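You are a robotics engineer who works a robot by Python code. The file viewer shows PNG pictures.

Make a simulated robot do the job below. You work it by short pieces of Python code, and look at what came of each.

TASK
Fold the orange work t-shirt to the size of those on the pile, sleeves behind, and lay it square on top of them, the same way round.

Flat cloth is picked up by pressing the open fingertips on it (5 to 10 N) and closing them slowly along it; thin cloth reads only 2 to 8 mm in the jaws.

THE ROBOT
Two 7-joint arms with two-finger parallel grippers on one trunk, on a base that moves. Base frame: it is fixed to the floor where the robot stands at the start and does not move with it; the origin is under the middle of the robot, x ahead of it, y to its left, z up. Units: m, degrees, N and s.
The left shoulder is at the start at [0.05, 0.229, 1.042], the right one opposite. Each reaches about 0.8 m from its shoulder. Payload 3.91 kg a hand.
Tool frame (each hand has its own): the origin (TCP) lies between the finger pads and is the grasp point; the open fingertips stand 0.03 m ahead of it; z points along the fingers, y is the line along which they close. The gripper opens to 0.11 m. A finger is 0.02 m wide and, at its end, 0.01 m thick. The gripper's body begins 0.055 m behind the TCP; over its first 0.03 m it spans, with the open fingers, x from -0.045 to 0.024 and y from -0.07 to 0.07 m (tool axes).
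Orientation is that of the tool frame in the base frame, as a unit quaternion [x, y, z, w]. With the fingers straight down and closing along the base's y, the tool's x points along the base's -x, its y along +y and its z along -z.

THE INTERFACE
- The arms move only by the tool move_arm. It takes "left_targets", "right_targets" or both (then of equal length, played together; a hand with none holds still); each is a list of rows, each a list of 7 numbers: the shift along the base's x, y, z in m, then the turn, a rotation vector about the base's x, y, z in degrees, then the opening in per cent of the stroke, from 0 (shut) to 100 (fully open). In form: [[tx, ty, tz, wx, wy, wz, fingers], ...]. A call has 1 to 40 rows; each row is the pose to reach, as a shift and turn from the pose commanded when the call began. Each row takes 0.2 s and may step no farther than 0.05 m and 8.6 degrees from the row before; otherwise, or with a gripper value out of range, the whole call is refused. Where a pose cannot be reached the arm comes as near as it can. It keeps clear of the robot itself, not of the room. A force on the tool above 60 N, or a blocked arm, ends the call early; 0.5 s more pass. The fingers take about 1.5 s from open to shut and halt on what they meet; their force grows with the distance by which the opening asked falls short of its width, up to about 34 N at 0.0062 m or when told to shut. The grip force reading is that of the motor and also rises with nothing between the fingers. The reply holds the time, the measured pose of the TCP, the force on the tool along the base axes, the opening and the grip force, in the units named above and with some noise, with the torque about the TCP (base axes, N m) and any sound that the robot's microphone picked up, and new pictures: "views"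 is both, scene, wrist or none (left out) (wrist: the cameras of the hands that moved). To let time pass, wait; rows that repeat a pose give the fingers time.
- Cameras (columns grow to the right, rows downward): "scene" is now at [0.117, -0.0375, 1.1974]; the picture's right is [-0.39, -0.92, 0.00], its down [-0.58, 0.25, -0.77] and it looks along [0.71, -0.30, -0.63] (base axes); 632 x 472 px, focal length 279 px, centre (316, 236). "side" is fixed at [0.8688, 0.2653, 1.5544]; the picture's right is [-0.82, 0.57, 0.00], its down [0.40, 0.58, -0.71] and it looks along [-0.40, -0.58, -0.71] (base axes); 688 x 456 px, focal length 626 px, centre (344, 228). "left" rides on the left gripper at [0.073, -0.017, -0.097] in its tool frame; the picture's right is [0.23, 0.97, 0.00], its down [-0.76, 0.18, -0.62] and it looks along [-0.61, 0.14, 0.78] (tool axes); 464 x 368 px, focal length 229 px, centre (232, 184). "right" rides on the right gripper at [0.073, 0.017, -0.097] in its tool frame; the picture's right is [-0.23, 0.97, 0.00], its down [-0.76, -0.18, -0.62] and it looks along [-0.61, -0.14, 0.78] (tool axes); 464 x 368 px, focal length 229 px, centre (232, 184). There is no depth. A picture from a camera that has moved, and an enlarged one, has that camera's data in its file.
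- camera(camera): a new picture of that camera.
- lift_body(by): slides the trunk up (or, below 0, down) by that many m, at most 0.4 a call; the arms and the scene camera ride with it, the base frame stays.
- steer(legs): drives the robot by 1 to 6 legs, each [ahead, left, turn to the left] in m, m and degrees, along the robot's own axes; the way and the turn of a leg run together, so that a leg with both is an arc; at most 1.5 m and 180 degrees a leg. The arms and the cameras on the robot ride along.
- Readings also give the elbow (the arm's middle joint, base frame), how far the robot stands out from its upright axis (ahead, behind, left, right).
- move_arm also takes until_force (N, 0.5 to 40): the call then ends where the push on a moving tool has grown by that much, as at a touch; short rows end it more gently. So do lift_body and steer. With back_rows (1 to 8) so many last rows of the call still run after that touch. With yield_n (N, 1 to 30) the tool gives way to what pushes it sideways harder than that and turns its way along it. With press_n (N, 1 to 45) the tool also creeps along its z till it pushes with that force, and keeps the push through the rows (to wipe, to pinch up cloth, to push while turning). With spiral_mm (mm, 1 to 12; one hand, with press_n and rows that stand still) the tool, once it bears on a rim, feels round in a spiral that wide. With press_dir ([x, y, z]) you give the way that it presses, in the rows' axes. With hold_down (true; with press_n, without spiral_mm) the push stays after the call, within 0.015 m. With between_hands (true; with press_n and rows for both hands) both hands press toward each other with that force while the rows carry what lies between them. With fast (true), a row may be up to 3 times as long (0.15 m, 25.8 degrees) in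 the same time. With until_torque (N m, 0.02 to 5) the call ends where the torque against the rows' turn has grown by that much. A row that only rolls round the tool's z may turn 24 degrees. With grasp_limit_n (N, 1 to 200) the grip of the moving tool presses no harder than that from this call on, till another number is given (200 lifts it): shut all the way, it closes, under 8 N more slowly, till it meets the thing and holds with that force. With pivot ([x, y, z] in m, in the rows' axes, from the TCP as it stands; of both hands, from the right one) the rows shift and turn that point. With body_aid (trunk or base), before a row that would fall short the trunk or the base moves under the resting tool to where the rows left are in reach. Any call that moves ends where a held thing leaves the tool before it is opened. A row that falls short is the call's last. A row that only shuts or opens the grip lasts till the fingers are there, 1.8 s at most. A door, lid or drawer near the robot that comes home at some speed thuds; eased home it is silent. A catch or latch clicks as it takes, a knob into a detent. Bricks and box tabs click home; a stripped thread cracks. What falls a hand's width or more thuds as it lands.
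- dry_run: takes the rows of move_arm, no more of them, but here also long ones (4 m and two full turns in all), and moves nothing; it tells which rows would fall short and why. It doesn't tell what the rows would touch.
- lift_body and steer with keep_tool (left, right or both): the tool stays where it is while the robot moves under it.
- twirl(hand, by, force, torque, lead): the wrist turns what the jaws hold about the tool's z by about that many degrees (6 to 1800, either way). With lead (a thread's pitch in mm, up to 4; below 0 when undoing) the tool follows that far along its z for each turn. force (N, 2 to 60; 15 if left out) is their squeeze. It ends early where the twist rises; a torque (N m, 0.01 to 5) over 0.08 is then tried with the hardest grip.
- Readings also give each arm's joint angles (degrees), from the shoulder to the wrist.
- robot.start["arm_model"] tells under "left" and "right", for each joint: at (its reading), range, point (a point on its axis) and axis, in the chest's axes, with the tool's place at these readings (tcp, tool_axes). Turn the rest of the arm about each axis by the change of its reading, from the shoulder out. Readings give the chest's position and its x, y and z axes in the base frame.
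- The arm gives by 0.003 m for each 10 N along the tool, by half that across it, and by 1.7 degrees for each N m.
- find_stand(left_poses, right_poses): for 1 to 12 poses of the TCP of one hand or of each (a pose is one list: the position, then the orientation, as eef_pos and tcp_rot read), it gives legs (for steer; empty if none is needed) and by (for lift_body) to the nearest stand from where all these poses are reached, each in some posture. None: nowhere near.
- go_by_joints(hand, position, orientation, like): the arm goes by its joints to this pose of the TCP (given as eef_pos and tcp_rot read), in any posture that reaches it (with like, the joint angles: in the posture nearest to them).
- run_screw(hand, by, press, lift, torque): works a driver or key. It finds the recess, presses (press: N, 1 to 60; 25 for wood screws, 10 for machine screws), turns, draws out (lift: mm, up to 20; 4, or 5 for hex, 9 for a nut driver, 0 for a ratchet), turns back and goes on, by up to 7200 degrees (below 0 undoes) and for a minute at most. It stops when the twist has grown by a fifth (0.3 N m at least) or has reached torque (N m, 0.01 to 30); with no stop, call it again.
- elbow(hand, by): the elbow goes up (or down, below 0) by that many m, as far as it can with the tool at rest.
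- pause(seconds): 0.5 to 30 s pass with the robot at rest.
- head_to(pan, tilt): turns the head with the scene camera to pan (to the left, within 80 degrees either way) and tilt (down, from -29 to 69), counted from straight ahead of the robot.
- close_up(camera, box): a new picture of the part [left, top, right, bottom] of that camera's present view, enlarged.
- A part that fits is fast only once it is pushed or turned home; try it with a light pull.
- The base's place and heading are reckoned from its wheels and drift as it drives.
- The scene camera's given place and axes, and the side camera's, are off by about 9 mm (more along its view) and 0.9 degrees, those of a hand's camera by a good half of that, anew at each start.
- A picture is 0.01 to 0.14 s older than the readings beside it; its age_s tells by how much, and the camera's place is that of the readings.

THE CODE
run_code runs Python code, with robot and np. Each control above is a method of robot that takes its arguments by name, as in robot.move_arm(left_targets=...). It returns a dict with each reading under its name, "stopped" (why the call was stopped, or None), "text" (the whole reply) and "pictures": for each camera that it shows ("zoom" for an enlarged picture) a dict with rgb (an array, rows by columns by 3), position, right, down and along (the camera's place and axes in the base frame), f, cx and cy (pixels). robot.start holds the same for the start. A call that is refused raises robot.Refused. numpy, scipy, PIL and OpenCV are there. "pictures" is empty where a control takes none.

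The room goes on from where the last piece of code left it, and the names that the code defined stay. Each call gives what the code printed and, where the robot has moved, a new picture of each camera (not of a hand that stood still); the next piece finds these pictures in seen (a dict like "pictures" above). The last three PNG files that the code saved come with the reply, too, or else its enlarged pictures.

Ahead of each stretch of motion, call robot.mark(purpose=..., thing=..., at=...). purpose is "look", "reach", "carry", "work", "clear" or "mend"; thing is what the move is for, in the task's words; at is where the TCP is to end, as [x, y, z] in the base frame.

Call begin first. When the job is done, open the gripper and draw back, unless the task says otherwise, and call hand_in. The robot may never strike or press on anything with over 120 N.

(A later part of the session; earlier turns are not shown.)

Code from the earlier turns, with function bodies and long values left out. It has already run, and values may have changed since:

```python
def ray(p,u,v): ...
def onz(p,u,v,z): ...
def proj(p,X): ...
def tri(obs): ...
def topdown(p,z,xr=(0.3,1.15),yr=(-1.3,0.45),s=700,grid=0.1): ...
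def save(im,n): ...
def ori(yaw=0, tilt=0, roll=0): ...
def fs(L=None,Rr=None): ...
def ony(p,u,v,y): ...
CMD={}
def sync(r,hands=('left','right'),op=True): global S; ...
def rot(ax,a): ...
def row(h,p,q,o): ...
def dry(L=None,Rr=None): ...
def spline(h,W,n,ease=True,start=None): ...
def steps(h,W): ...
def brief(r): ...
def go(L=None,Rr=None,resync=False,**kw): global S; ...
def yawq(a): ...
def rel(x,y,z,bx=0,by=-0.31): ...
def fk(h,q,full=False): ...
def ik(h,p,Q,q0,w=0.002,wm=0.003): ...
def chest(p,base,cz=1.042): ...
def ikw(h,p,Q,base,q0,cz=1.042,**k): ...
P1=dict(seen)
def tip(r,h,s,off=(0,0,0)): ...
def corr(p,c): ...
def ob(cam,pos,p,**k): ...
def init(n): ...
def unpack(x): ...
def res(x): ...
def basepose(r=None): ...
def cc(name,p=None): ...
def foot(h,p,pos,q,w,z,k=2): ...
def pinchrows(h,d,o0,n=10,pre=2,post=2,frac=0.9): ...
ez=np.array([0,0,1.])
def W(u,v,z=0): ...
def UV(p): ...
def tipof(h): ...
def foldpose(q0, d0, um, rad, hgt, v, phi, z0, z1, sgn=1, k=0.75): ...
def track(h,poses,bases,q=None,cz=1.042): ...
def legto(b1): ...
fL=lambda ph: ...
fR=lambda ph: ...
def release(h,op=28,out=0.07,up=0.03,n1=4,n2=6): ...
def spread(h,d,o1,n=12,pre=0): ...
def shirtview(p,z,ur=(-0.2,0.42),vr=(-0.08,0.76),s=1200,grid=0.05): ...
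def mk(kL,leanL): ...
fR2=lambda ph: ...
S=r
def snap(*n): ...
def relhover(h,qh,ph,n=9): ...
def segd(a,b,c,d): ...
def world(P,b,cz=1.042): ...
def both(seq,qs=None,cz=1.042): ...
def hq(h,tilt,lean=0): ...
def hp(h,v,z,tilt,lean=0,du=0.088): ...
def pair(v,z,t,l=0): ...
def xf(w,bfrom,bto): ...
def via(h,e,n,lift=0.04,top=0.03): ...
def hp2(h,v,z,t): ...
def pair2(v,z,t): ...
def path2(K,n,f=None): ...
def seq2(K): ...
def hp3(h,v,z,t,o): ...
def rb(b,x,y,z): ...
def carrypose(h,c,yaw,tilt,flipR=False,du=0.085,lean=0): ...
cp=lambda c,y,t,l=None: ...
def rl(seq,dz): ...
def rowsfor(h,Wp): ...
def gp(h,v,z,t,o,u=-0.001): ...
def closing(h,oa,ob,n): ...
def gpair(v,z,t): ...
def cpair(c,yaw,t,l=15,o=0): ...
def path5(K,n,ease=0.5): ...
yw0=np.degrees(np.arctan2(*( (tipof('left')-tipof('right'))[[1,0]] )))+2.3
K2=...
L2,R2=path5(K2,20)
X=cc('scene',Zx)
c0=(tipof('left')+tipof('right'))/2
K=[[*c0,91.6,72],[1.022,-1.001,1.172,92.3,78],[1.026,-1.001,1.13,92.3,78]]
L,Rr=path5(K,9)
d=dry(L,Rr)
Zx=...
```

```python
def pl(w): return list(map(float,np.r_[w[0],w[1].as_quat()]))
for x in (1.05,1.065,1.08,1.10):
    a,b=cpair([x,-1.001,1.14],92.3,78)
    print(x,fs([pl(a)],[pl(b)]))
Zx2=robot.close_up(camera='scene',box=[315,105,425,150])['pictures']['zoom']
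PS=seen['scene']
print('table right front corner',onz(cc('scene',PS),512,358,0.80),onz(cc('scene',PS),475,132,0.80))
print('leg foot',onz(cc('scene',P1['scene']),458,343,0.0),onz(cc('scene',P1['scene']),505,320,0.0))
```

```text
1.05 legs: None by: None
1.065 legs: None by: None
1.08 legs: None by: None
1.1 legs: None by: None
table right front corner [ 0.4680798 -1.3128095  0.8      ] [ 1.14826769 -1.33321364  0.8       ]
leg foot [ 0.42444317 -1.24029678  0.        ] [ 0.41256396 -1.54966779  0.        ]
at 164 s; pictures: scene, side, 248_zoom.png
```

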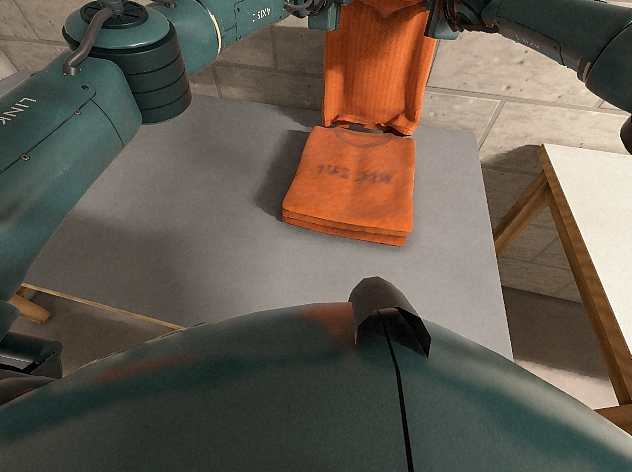

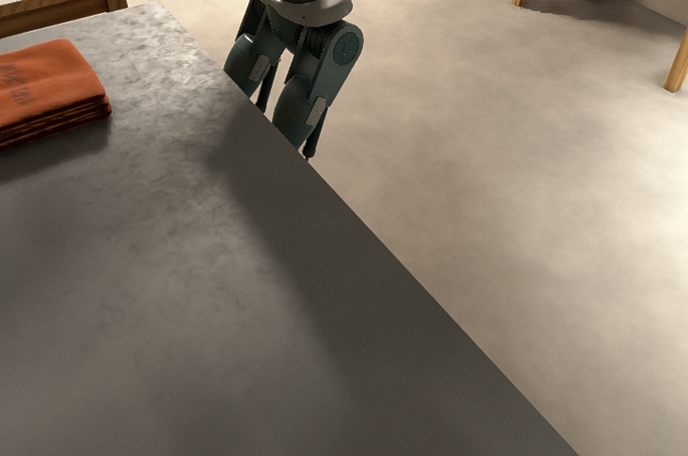

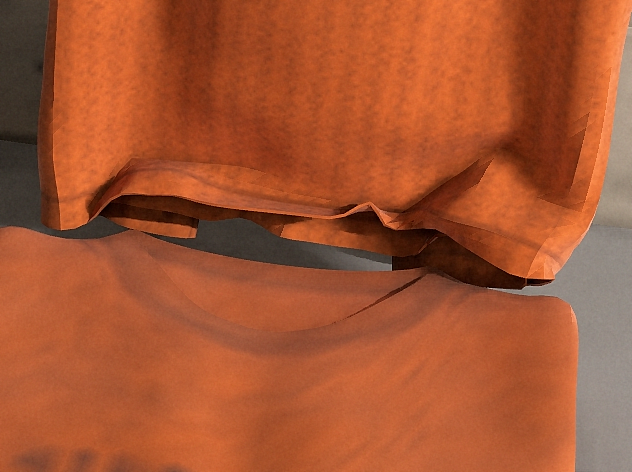

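```python
robot.mark(purpose='mend',thing='folded orange t-shirt, free its hem from the pile edge',at=[1.04,-0.91,1.18])
b0=basepose(); bQ=(0.225,-0.965,0.0)
tgt=cpair([1.065,-1.001,1.18],92.3,80)
e=[xf(w,bQ,b0) for w in tgt]
L=spline('left',[[CMD['left'][0]+ez*0.035,CMD['left'][1],0],e[0]],8); Rr=spline('right',[[CMD['right'][0]+ez*0.035,CMD['right'][1],0],e[1]],8)
print(e[0][0],e[1][0]); d=dry(L,Rr); print(d)
low=[xf(w,bQ,b0) for w in cpair([1.065,-1.001,1.11],92.3,80)]
print(dry(L+[low[0]],Rr+[low[1]]))
if 'every row' in d:
    r=go(L,Rr)
    r=robot.steer(legs=[legto((b0[0]+0.003,-0.975,0.5)),[0.044,0.009,-0.5]]); sync(r,op=False); brief(r); print(basepose(),tipof('left'),tipof('right'))
    Zx=robot.close_up(camera='scene',box=[280,80,460,215])['pictures']['zoom']
```

```text
[ 0.98619945 -0.94192913  1.18503194] [ 0.99568587 -1.12721564  1.18503194]
every row is in reach
every row is in reach
left err 0.0005 0.2
right err 0.0005 0.3
t 166.3 stopped None base [0.1764, -1.0372, 3.0] chest [0.1789, -1.0399, 1.1422]
left [0.9859, -0.9416, 1.1848] F [-0.8, 1.0, -0.8] w 0.0076 gf 21.9 J [102.3, 2.9, -108.5, 31.8, -115.6, 16.1, 140.8] el [0.5212, -0.7959, 1.2021]
right [0.9953, -1.1272, 1.1847] F [-8.2, 0.3, -2.3] w 0.0076 gf 23.8 J [100.5, 14.3, -99.1, 39.6, -113.5, 16.7, -51.8] el [0.5439, -1.308, 1.1949]
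wall 21.0
["left joints allow a turn about the tool's z of: [320.0, -70.0]", "right joints allow a turn about the tool's z of: [270.0, -180.0]", 'stops so far: 1']
t 168.5 stopped None base [0.2217, -0.9673, 0.1] chest [0.2245, -0.9669, 1.1423]
left [1.0356, -0.9095, 1.185] F [-1.1, 1.0, -0.5] w 0.0076 gf 22.4 J [102.2, 2.8, -108.4, 31.5, -115.2, 16.0, 140.1] el [0.5789, -0.741, 1.202]
right [1.0354, -1.0957, 1.185] F [-8.1, 0.9, -2.2] w 0.0076 gf 23.5 J [100.5, 14.2, -99.1, 39.6, -113.6, 16.7, -51.7] el [0.575, -1.253, 1.1951]
(0.2245, -0.9669, 0.034377463582554155) [ 1.06415313 -0.9172693   1.18006476] [ 1.06389806 -1.08790868  1.17978888]
at 169 s; pictures: scene, right, left, side, 254_zoom.png
```

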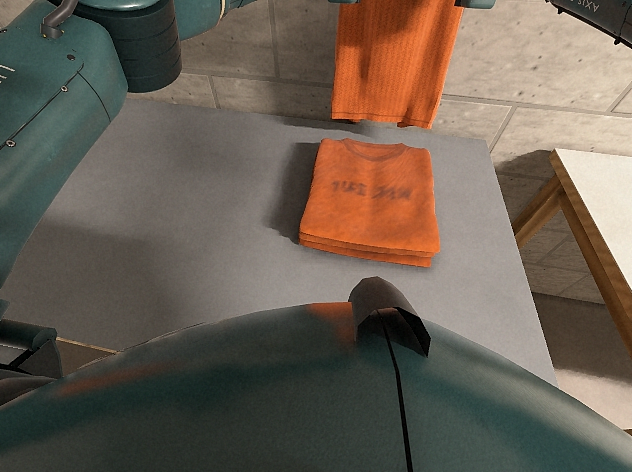

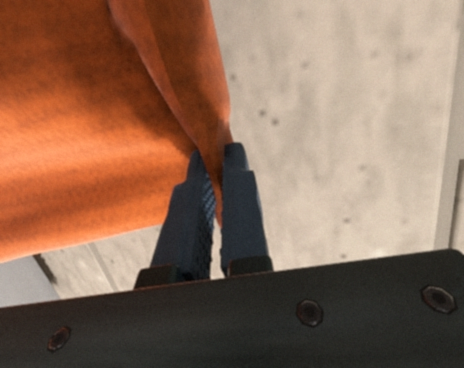

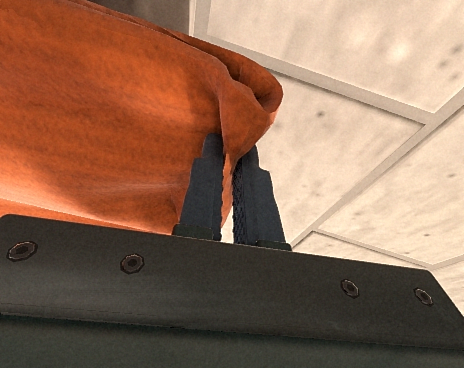

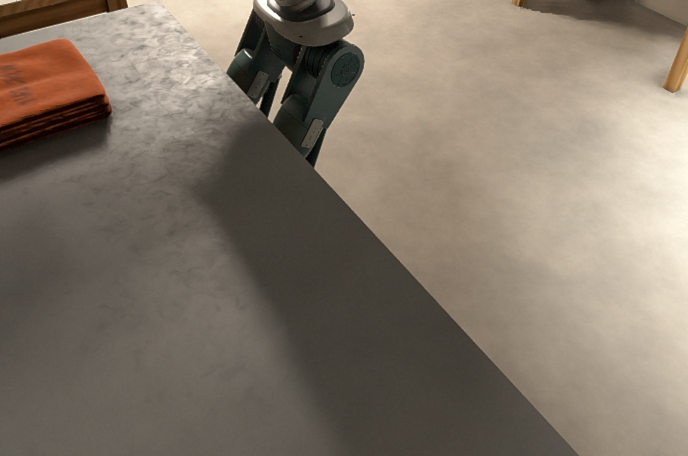

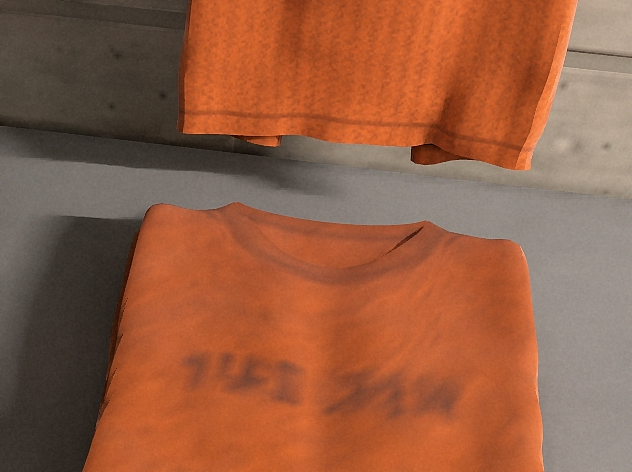

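```python
robot.mark(purpose='carry',thing='folded orange t-shirt, lay it on the pile',at=[0.66,-0.91,0.89])
K=[[1.064,-1.0025,1.18,92.3,80],[1.066,-1.0015,1.118,92.3,80]]
L,Rr=path5(K,7); d=dry(L,Rr); print(d)
if 'every row' in d:
    r=go(L,Rr)
    Zx=robot.close_up(camera='scene',box=[300,90,460,210])['pictures']['zoom']
```

```text
every row is in reach
left err 0.001 0.1
right err 0.0008 0.2
t 170.6 stopped None base [0.2219, -0.9673, 0.1] chest [0.225, -0.9671, 1.1417]
left [1.0381, -0.9084, 1.1223] F [-0.7, 1.0, -0.7] w 0.0076 gf 22.4 J [93.5, 4.6, -97.9, 33.8, -139.7, 15.9, 151.9] el [0.585, -0.732, 1.1582]
right [1.0374, -1.094, 1.1223] F [-8.0, 0.9, -2.2] w 0.0076 gf 23.6 J [92.8, 15.4, -94.6, 41.7, -134.8, 14.2, -36.9] el [0.579, -1.2588, 1.1548]
wall 21.0
["left joints allow a turn about the tool's z of: [360.0, -70.0]", "right joints allow a turn about the tool's z of: [280.0, -200.0]", 'stops so far: 1']
at 171 s; pictures: scene, right, left, side, 258_zoom.png
```

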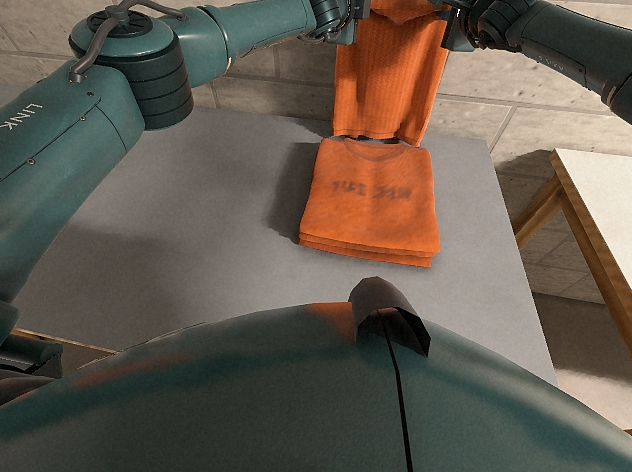

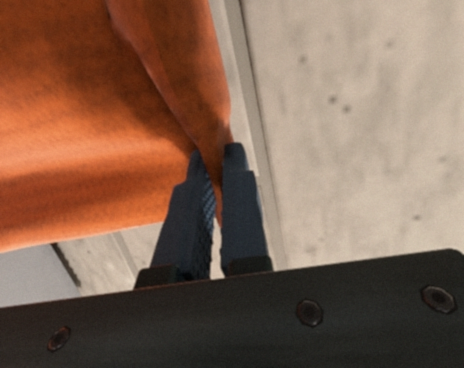

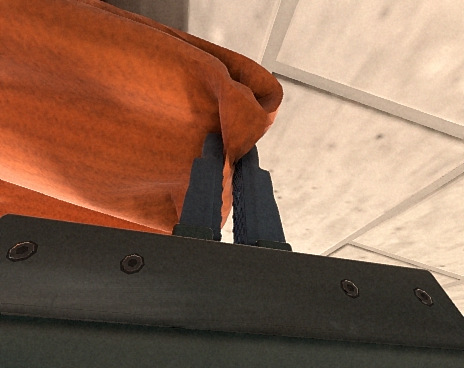

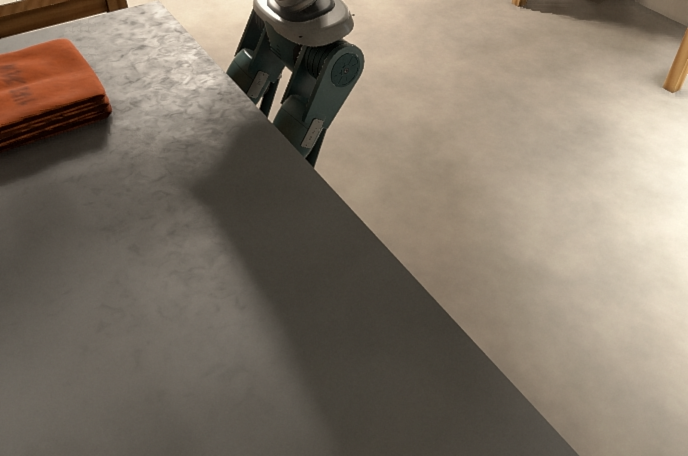

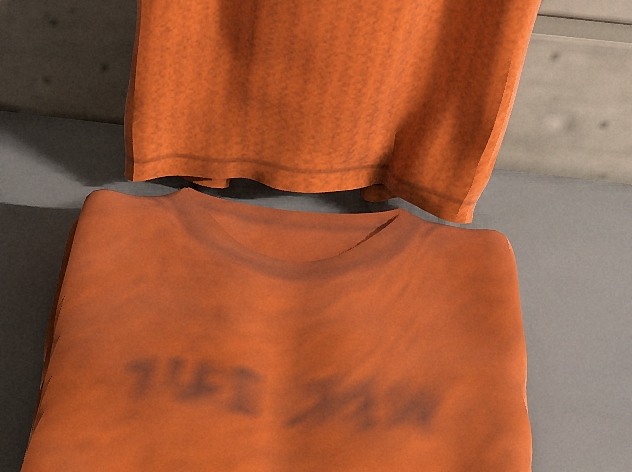

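```python
X=cc('scene',Zx)
for uv in [(130,180),(300,190),(465,222)]: print(uv,onz(X,*uv,0.82).round(3))
print('pile',[onz(X,*uv,0.853).round(3) for uv in [(188,187),(400,209),(90,192),(505,234)]],[onz(cc('scene'),*uv,0.85).round(3) for uv in [(300,232),(440,252)]])
b0=basepose()
for bR in [(0.105,-0.967,0),(0.105,-1.0,2.5),(0.09,-1.03,4)]:
  for te in (55,65):
    K2=[[0.946,-1.001,1.118,92.3,80],[0.82,-1.001,1.015,92.3,72],[0.715,-1.001,0.90,92.3,te],[0.68,-1.001,0.872,92.3,te],[0.62,-1.001,0.885,92.3,te-5]]
    L2,R2=path5(K2,16)
    print(bR,te,dry([xf(w,bR,b0) for w in L2],[xf(w,bR,b0) for w in R2])[:330])
```

```text
(130, 180) [ 1.045 -0.882  0.82 ]
(300, 190) [ 1.056 -1.006  0.82 ]
(465, 222) [ 1.038 -1.123  0.82 ]
pile [array([ 0.993, -0.927,  0.853]), array([ 0.994, -1.069,  0.853]), array([ 0.975, -0.863,  0.853]), array([ 0.978, -1.136,  0.853])] [array([ 0.658, -0.868,  0.85 ]), array([ 0.658, -1.136,  0.85 ])]
(0.105, -0.967, 0) 55 left hand would fall short: row 13, 14 (row 13: joint 5, 7 at its end (1 is at the shoulder); short by 0.01 m and 0.0 degrees; another posture of the arm reaches the last pose; with body_aid the robot looks for a place from which the rows are in reach)
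(0.105, -0.967, 0) 65 left hand would fall short: row 8, 9, 10, 11, 12, 13, 14, 15, 16 (row 8: joint 5, 7 at its end (1 is at the shoulder); short by 0.034 m and 1.0 degrees; another posture of the arm reaches the last pose; with body_aid the robot looks for a place from which the rows are in reach)
right hand would fall short: row 9, 10, 11, 12, 13,
(0.105, -1.0, 2.5) 55 right hand would fall short: row 13, 14 (row 13: joint 5 at its end (1 is at the shoulder); short by 0.012 m and 0.0 degrees; another posture of the arm reaches the last pose; with body_aid the robot looks for a place from which the rows are in reach)
(0.105, -1.0, 2.5) 65 left hand would fall short: row 9, 10, 11, 12, 13, 14, 15, 16 (row 9: joint 5, 7 at its end (1 is at the shoulder); short by 0.035 m and 1.0 degrees; another posture of the arm reaches the last pose; with body_aid the robot looks for a place from which the rows are in reach)
right hand would fall short: row 7, 8, 9, 10, 11, 12, 
(0.09, -1.03, 4) 55 right hand would fall short: row 7, 13, 14 (row 7: joint 5 at its end (1 is at the shoulder); short by 0.011 m and 1.0 degrees; another posture of the arm reaches the last pose; with body_aid the robot looks for a place from which the rows are in reach)
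(0.09, -1.03, 4) 65 left hand would fall short: row 10, 11, 12, 13, 14, 15, 16 (row 10: joint 5 at its end (1 is at the shoulder); short by 0.019 m and 1.0 degrees; another posture of the arm reaches the last pose; with body_aid the robot looks for a place from which the rows are in reach)
right hand would fall short: row 7, 8, 9, 10, 11, 12, 13, 1
at 172 s; pictures: scene, side
```

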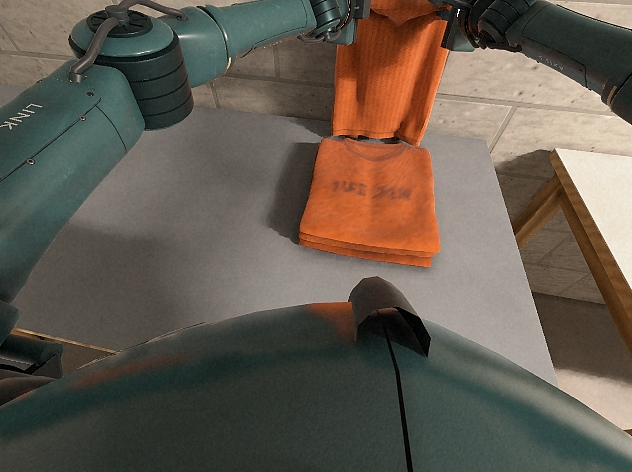

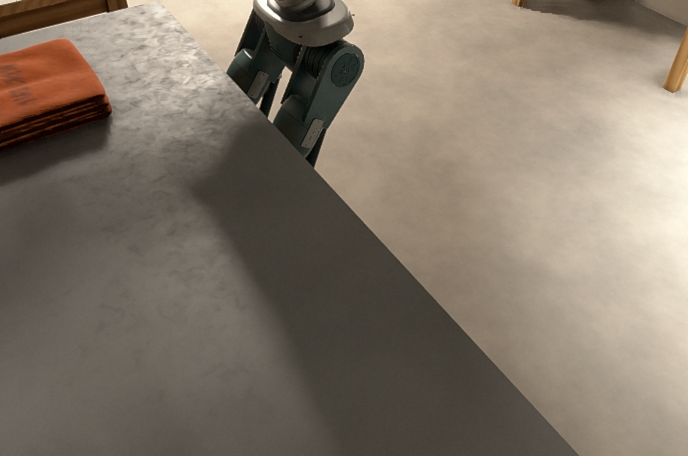

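```python
b0=basepose(); bR=(0.105,-0.969,0.0)
KA=[[0.946,-1.001,1.118,92.3,80],[0.90,-1.001,1.083,92.3,72],[0.84,-1.001,1.03,92.3,62]]
LA,RA=path5(KA,9)
for dz in (0.12,):
  for te in (60,66):
    KB=[[0.84,-1.001,1.03,92.3,62],[0.715,-1.001,0.90,92.3,te],[0.68,-1.001,0.872,92.3,te],[0.62,-1.001,0.885,92.3,te-5]]
    LB,RB=path5(KB,12)
    up=lambda w:[w[0]+ez*dz,w[1],w[2]]
    print(dz,te,dry([xf(w,bR,b0) for w in LA]+[up(xf(w,bR,b0)) for w in LB],[xf(w,bR,b0) for w in RA]+[up(xf(w,bR,b0)) for w in RB])[:400])
r=robot.steer(legs=[legto(bR)]); sync(r,op=False); brief(r); print(basepose(),tipof('left'),tipof('right'))
Zx=robot.close_up(camera='scene',box=[290,50,450,170])['pictures']['zoom']
```

```text
0.12 60 every row is in reach
0.12 66 left hand would fall short: row 18 (row 18: joint 5, 7 at its end (1 is at the shoulder); short by 0.012 m and 1.0 degrees; another posture of the arm reaches the last pose; with body_aid the robot looks for a place from which the rows are in reach)
t 173.2 stopped None base [0.105, -0.9648, 0.2] chest [0.1055, -0.9697, 1.1418]
left [0.919, -0.9118, 1.1223] F [-0.6, 1.0, -1.1] w 0.0076 gf 22.5 J [93.5, 4.6, -98.0, 33.8, -139.7, 15.9, 151.9] el [0.4648, -0.7349, 1.1581]
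right [0.9185, -1.0971, 1.1222] F [-8.0, 1.0, -2.3] w 0.0076 gf 23.9 J [92.9, 15.2, -94.8, 41.4, -134.3, 14.1, -37.2] el [0.459, -1.2612, 1.156]
(0.1055, -0.9697, 0.017188733338262707) [ 0.94754418 -0.91953611  1.11726192] [ 0.94701362 -1.08924943  1.11716593]
at 173 s; pictures: scene, right, left, side, 270_zoom.png
```

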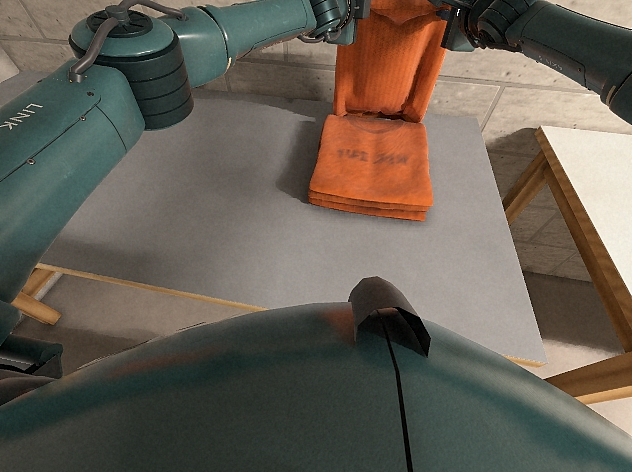

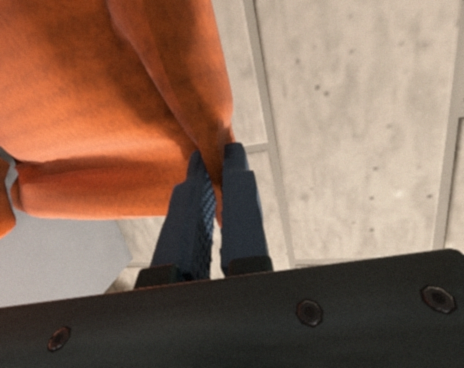

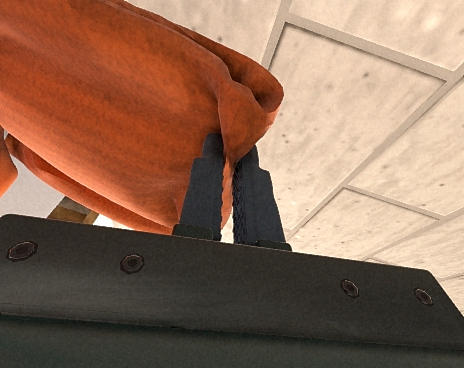

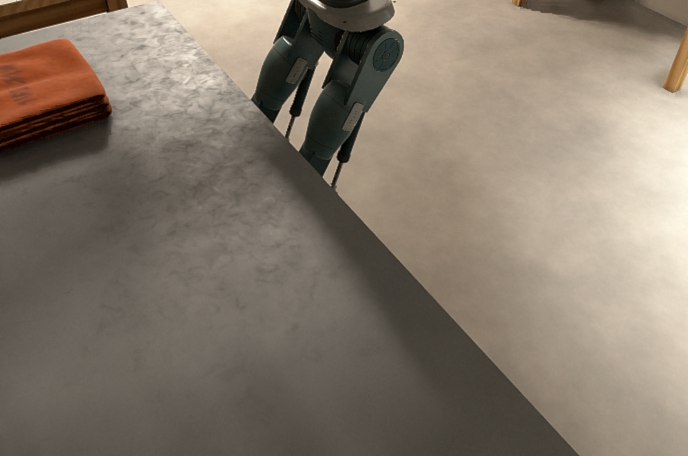

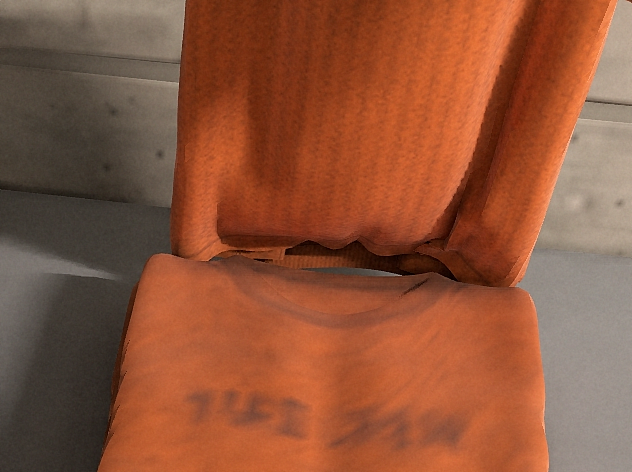

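```python
Za_=robot.close_up(camera='scene',box=[325,92,430,140])['pictures']['zoom']
Zb_=robot.close_up(camera='right',box=[0,120,130,260])['pictures']['zoom']
Zc_=robot.close_up(camera='left',box=[0,100,120,230])['pictures']['zoom']
X=cc('scene',Zx)
for uv in [(250,237),(330,246),(440,245),(340,268),(185,258),(505,287)]: print(uv,[onz(X,*uv,z).round(3) for z in (0.84,0.855,0.87)])
```

```text
(250, 237) [array([ 1.041, -0.932,  0.84 ]), array([ 1.013, -0.933,  0.855]), array([ 0.984, -0.934,  0.87 ])]
(330, 246) [array([ 1.039, -0.994,  0.84 ]), array([ 1.011, -0.993,  0.855]), array([ 0.982, -0.992,  0.87 ])]
(440, 245) [array([ 1.057, -1.078,  0.84 ]), array([ 1.028, -1.074,  0.855]), array([ 0.999, -1.07 ,  0.87 ])]
(340, 268) [array([ 1.008, -1.003,  0.84 ]), array([ 0.981, -1.002,  0.855]), array([ 0.954, -1.   ,  0.87 ])]
(185, 258) [array([ 1.001, -0.886,  0.84 ]), array([ 0.974, -0.889,  0.855]), array([ 0.947, -0.891,  0.87 ])]
(505, 287) [array([ 1.005, -1.125,  0.84 ]), array([ 0.978, -1.119,  0.855]), array([ 0.95 , -1.114,  0.87 ])]
at 174 s; pictures: 272_zoom.png, 273_zoom.png, 274_zoom.png
```

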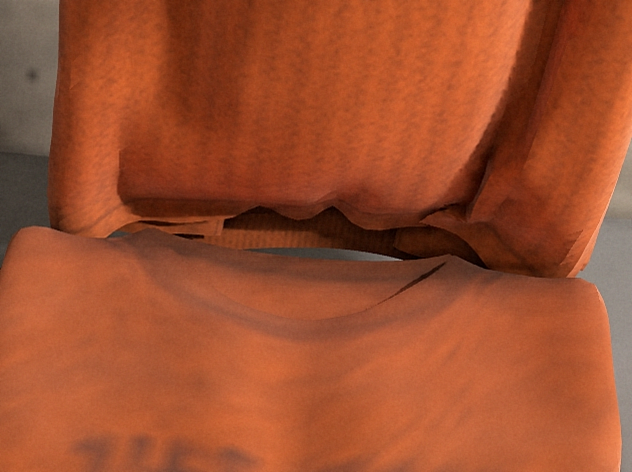

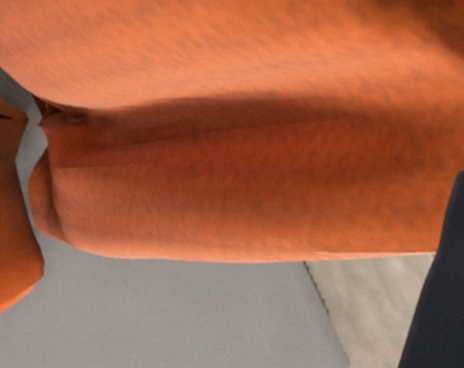

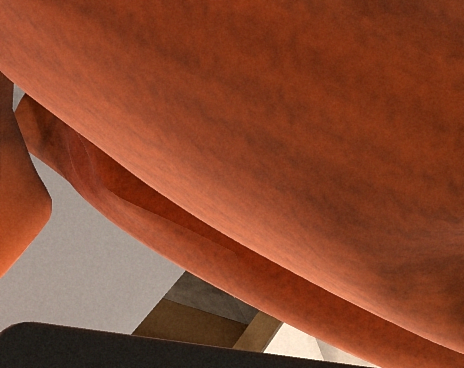

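```python
c0=(tipof('left')+tipof('right'))/2
KA=[[*c0,92.2,80],[0.895,-1.002,1.085,92.3,72],[0.835,-1.002,1.032,92.3,62]]
LA,RA=path5(KA,10); d=dry(LA,RA); print(d)
if 'every row' in d:
    r=go(LA,RA)
    Zx=robot.close_up(camera='scene',box=[280,60,470,230])['pictures']['zoom']
```

```text
every row is in reach
left err 0.0014 0.3
right err 0.0005 0.3
t 176.2 stopped None base [0.1046, -0.9648, 0.2] chest [0.1047, -0.9697, 1.1428]
left [0.8082, -0.9085, 1.0458] F [-0.1, 1.1, -1.0] w 0.0076 gf 21.9 J [90.3, 23.7, -92.6, 76.0, -140.1, 41.7, 158.1] el [0.4469, -0.6339, 1.1429]
right [0.809, -1.095, 1.0458] F [-6.3, 0.7, -1.5] w 0.0076 gf 23.3 J [90.6, 32.5, -92.9, 79.3, -135.7, 38.0, -27.5] el [0.4269, -1.348, 1.1449]
wall 23.8
["left joints allow a turn about the tool's z of: [360.0, -60.0]", "right joints allow a turn about the tool's z of: [250.0, -200.0]", 'stops so far: 1']
at 176 s; pictures: scene, right, left, side, 277_zoom.png
```

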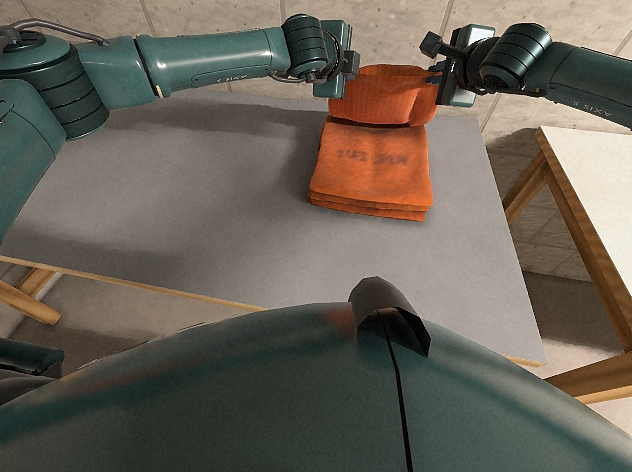

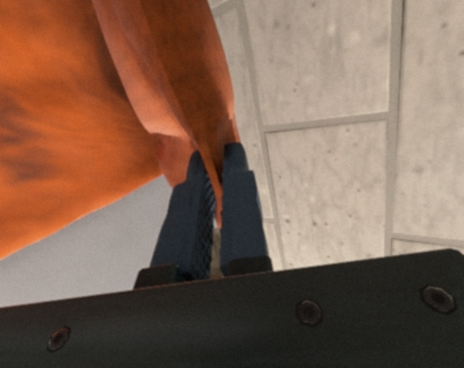

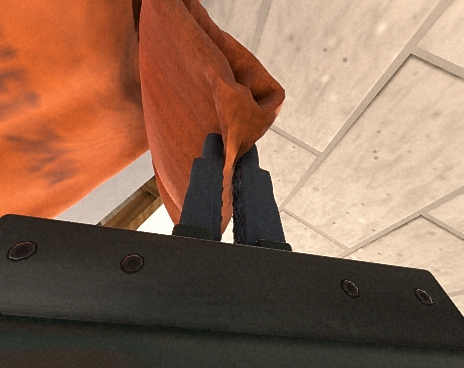

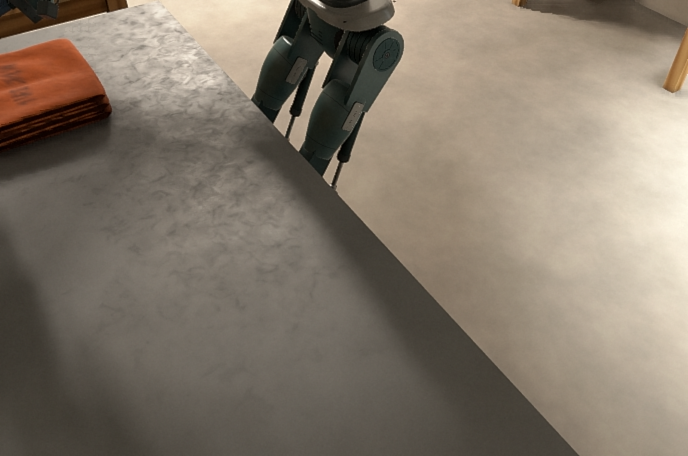

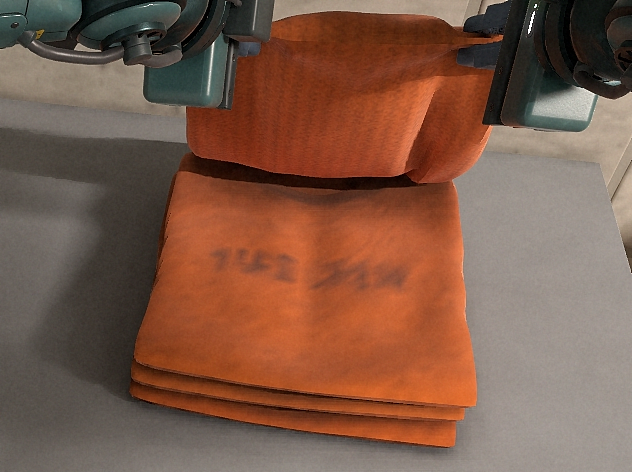

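```python
r=robot.lift_body(by=-0.12,keep_tool='both'); sync(r,op=False); brief(r)
c0=(tipof('left')+tipof('right'))/2; print(c0)
KB=[[*c0,92.3,62],[0.76,-1.001,0.955,92.3,61],[0.695,-1.001,0.892,92.3,60]]
LB,RB=path5(KB,12); d=dry(LB,RB); print(d)
if 'every row' in d:
    r=go(LB,RB)
    Zx=robot.close_up(camera='scene',box=[280,70,470,230])['pictures']['zoom']
    Zy=robot.close_up(camera='side',box=[0,0,200,160])['pictures']['zoom']
```

```text
t 178.7 stopped None base [0.1046, -0.9648, 0.2] chest [0.105, -0.9697, 1.0236]
left [0.8088, -0.9087, 1.0463] F [-0.3, 0.7, -0.8] w 0.0076 gf 22.6 J [102.5, 22.1, -90.1, 71.9, -122.2, 47.5, 145.7] el [0.4419, -0.6429, 1.0871]
right [0.8089, -1.0953, 1.0469] F [-6.2, 0.9, -1.5] w 0.0076 gf 22.8 J [103.2, 30.8, -91.0, 75.6, -117.8, 45.1, -39.8] el [0.4239, -1.3399, 1.087]
[ 0.83446639 -1.0021637   1.03303066]
every row is in reach
left err 0.0009 0.2
right err 0.0011 0.4
t 181.7 stopped None base [0.1046, -0.9648, 0.2] chest [0.1047, -0.9698, 1.0222]
left [0.6696, -0.9086, 0.9057] F [0.2, 1.0, -0.1] w 0.0076 gf 22.4 J [74.4, 34.9, -76.5, 111.6, -153.6, 66.8, 163.2] el [0.4108, -0.5788, 0.9558]
right [0.67, -1.0936, 0.9054] F [-5.7, 0.7, -1.1] w 0.0076 gf 23.9 J [90.4, 47.3, -95.4, 115.2, -149.7, 53.5, -8.1] el [0.3798, -1.4131, 1.022]
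wall 31.8
["left joints allow a turn about the tool's z of: [360.0, -40.0]", "right joints allow a turn about the tool's z of: [240.0, -210.0]", 'stops so far: 1']
at 182 s; pictures: scene, right, left, side, 282_zoom.png, 283_zoom.png
```

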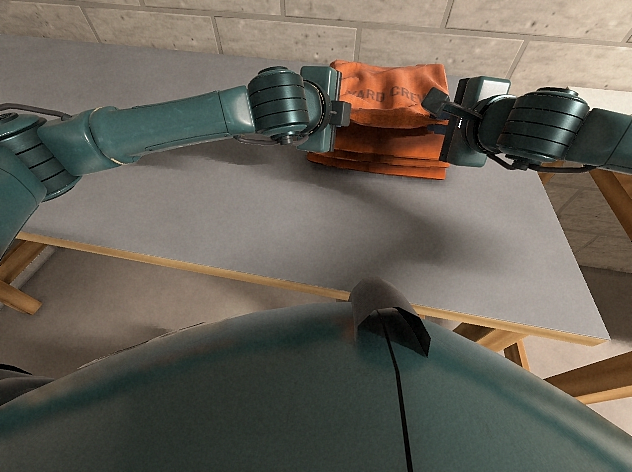

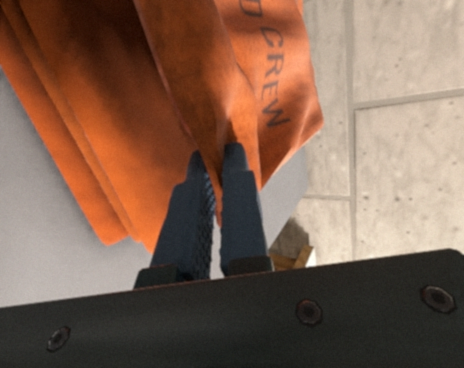

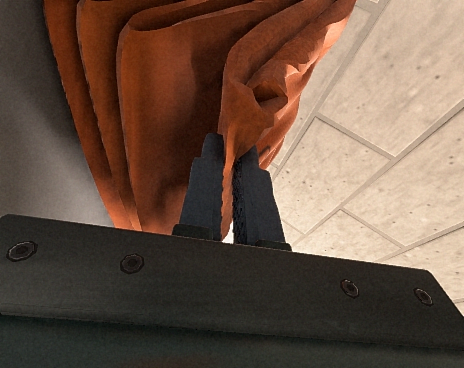

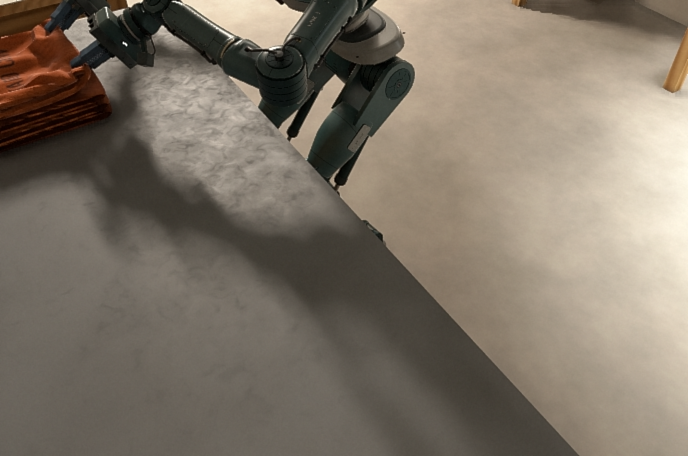

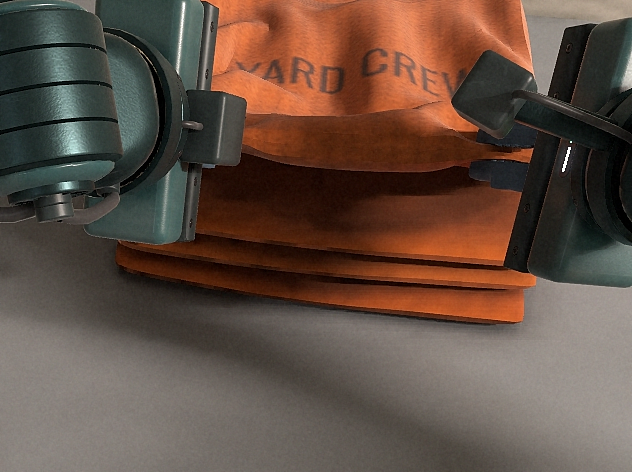

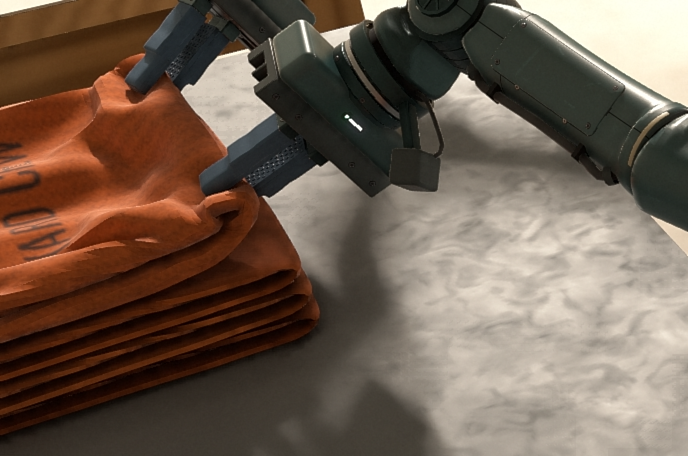

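```python
Zx=robot.close_up(camera='scene',box=[315,45,465,140])['pictures']['zoom']
X=cc('scene',Zx)
print(tipof('left'),tipof('right'))
save(Zx['rgb'],'a.png')
save(topdown(cc('scene'),0.875,xr=(0.6,1.1),yr=(-1.2,-0.8),s=1400,grid=0.05),'c.png')
Zb_=robot.close_up(camera='left',box=[100,0,370,200])['pictures']['zoom']; save(Zb_['rgb'],'b.png')
```

```text
[ 0.69498879 -0.91599997  0.892     ] [ 0.69501121 -1.08600003  0.892     ]
at 182 s; pictures: a.png, c.png, b.png
```

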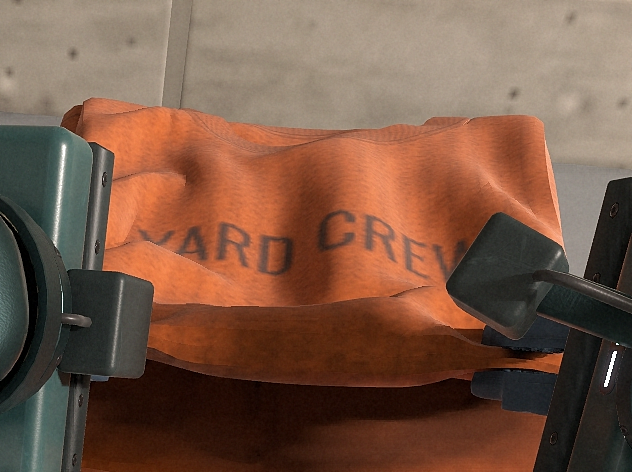

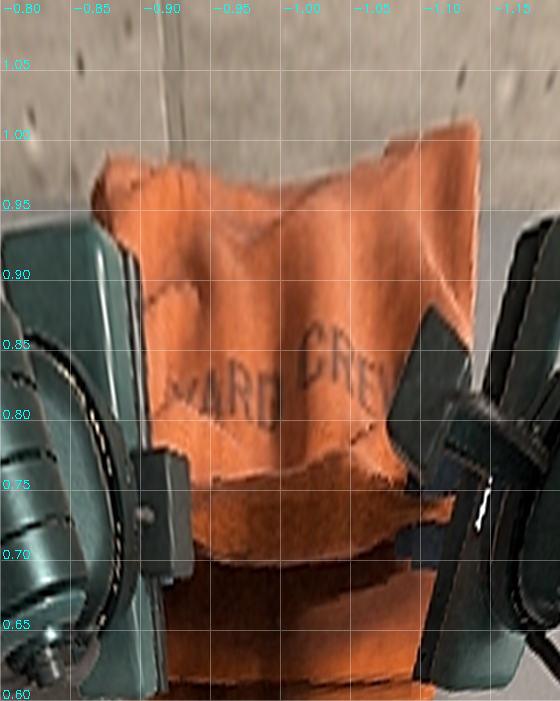

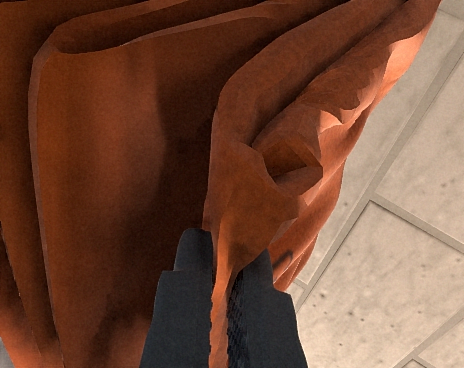

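```python
KB=[[0.695,-1.001,0.892,92.3,60],[0.668,-1.001,0.878,92.3,59]]
LB,RB=path5(KB,6); d=dry(LB,RB); print(d)
if 'every row' in d:
    r=go(LB,RB)
    Zx=robot.close_up(camera='scene',box=[300,45,470,190])['pictures']['zoom']
    Zy=robot.close_up(camera='side',box=[0,0,200,160])['pictures']['zoom']
```

```text
every row is in reach
left err 0.0004 0.5
right err 0.0009 0.3
t 183.3 stopped None base [0.1046, -0.9648, 0.2] chest [0.1047, -0.9698, 1.0219]
left [0.6431, -0.9085, 0.8926] F [0.8, 0.8, -0.1] w 0.0076 gf 22.0 J [69.5, 35.6, -73.5, 116.8, -155.8, 71.2, 162.9] el [0.4028, -0.576, 0.9349]
right [0.6431, -1.0937, 0.892] F [-5.4, 0.8, -0.9] w 0.0076 gf 23.7 J [88.6, 49.2, -95.6, 120.5, -151.8, 56.3, -5.6] el [0.372, -1.421, 1.0148]
wall 15.1
["left joints allow a turn about the tool's z of: [360.0, -30.0]", "right joints allow a turn about the tool's z of: [240.0, -210.0]", 'stops so far: 1']
at 183 s; pictures: scene, right, left, side, 289_zoom.png, 290_zoom.png
```

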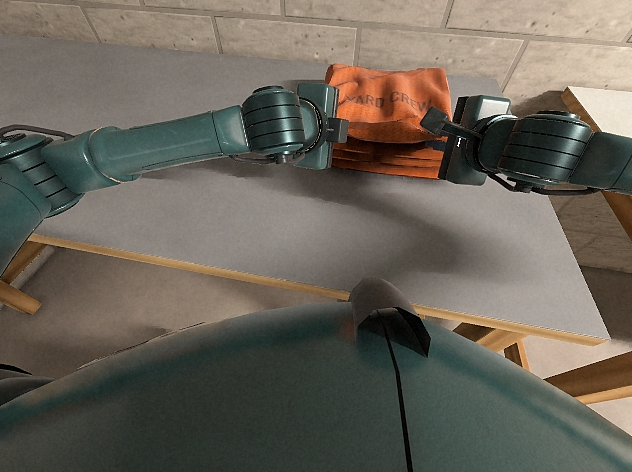

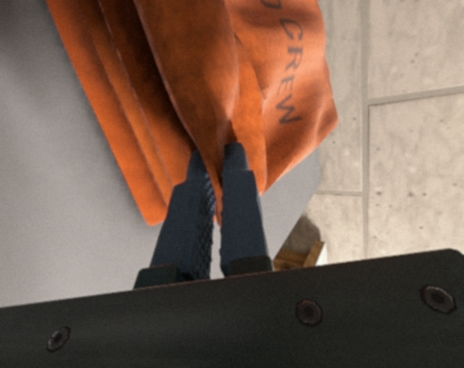

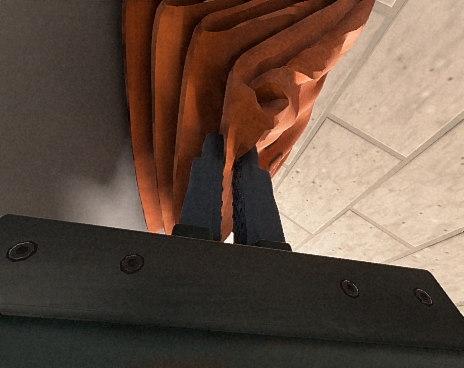

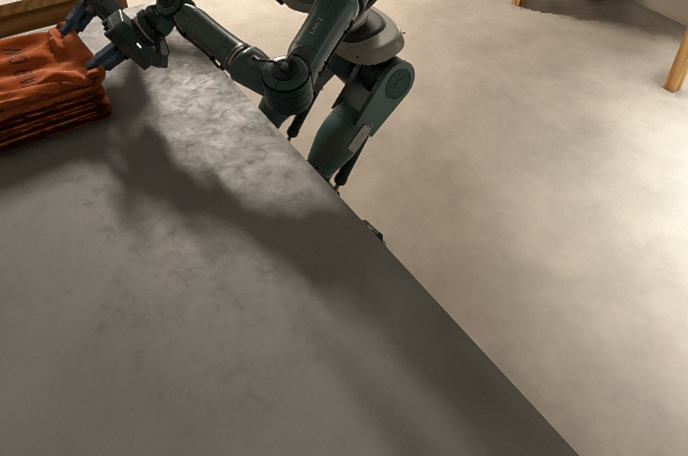

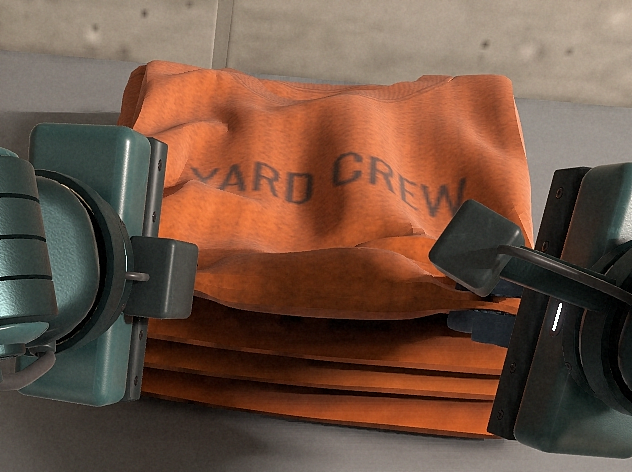

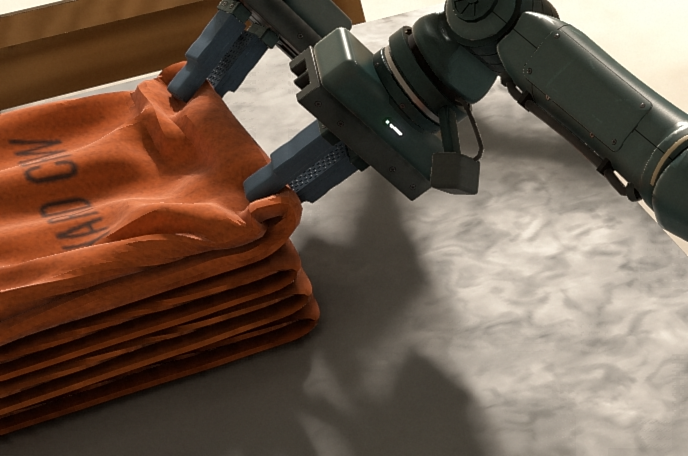

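```python
def seq5(K):
    L=[];Rr=[]
    for x,z,t,o,l in K:
        a,b=cpair([x,-1.001,z],92.3,t,l,o); L.append(a);Rr.append(b)
    return L,Rr
K=[(0.670,0.878,58,12,15),(0.672,0.881,57,20,15),(0.673,0.884,56,28,15),(0.664,0.887,55,30,15),(0.650,0.890,54,30,15),(0.634,0.894,52,30,15),(0.620,0.902,48,30,15),(0.612,0.916,42,30,14),(0.612,0.935,35,26,13),(0.62,0.955,28,20,12),(0.63,0.97,22,14,11)]
L,Rr=seq5(K); print(steps('left',L),steps('right',Rr)); d=dry(L,Rr); print(d)
robot.mark(purpose='clear',thing='folded orange t-shirt on the pile',at=list(L[-1][0]))
if 'every row' in d:
    r=go(L,Rr)
    Zx=robot.close_up(camera='scene',box=[300,45,470,190])['pictures']['zoom']
    Zy=robot.close_up(camera='side',box=[0,0,200,160])['pictures']['zoom']
```

```text
(np.float64(0.0246), np.float64(7.07)) (np.float64(0.0246), np.float64(7.07))
every row is in reach
left err 0.0009 0.2
right err 0.0004 0.5
t 186.5 stopped None base [0.1045, -0.9648, 0.2] chest [0.1047, -0.9697, 1.0212]
left [0.6181, -0.9104, 0.9971] F [0.3, 0.8, -0.1] w 0.0155 gf 0.1 J [88.9, 23.7, -60.7, 94.8, -105.3, 100.4, 153.4] el [0.4461, -0.6321, 1.0252]
right [0.6189, -1.0914, 0.9971] F [-1.9, 0.7, -0.4] w 0.0155 gf 0.2 J [108.4, 38.8, -87.0, 98.7, -86.8, 81.6, -31.1] el [0.396, -1.377, 1.1019]
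wall 14.4
["left joints allow a turn about the tool's z of: [320.0, -20.0]", "right joints allow a turn about the tool's z of: [200.0, -140.0]", 'stops so far: 1']
at 187 s; pictures: scene, right, left, side, 294_zoom.png, 295_zoom.png
```

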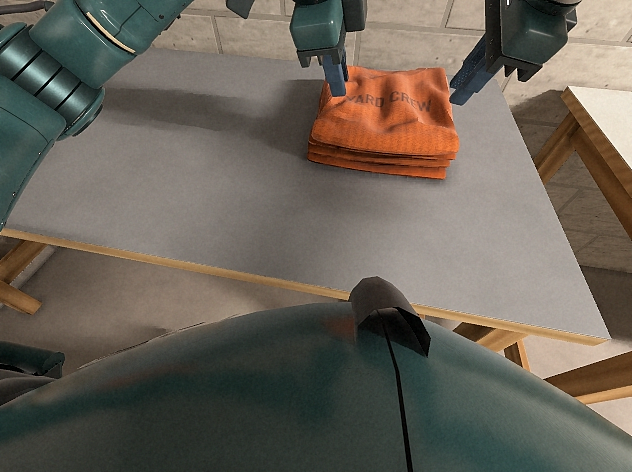

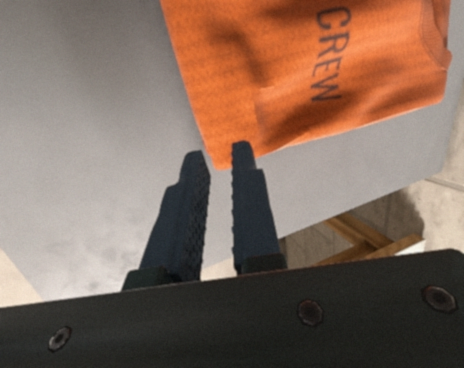

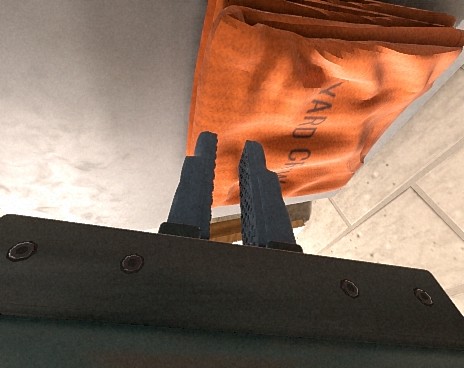

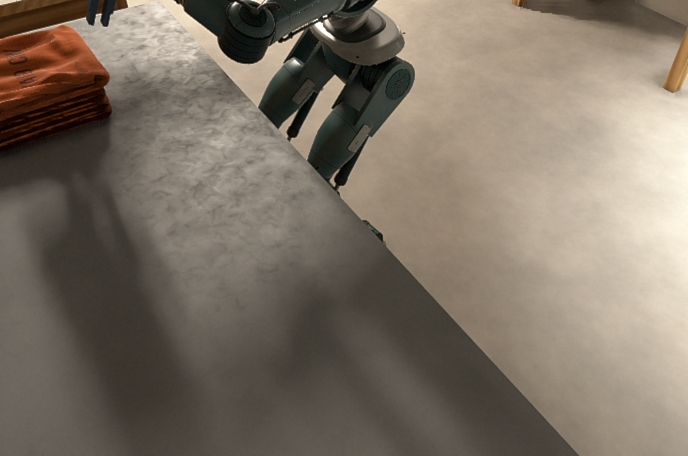

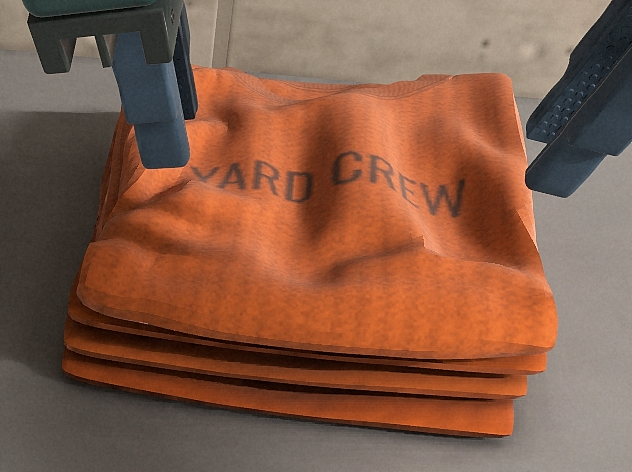

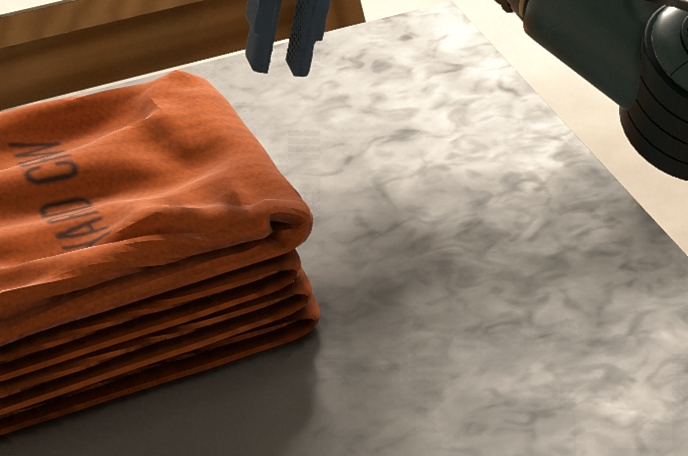

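```python
Zl=robot.close_up(camera='left',box=[170,0,464,230])['pictures']['zoom']
Zr=robot.close_up(camera='right',box=[160,0,464,220])['pictures']['zoom']
save(Zl['rgb'],'a.png');save(Zr['rgb'],'b.png')
im=[topdown(cc(k,Z),0.882,xr=(0.6,1.05),yr=(-1.2,-0.8),s=1200,grid=0.05) for k,Z in (('scene',Zx),('side',Zy),('left',Zl),('right',Zr))]
save(np.vstack([np.hstack(im[:2]),np.hstack(im[2:])]),'c.png')
```

```text
at 187 s; pictures: a.png, b.png, c.png
```

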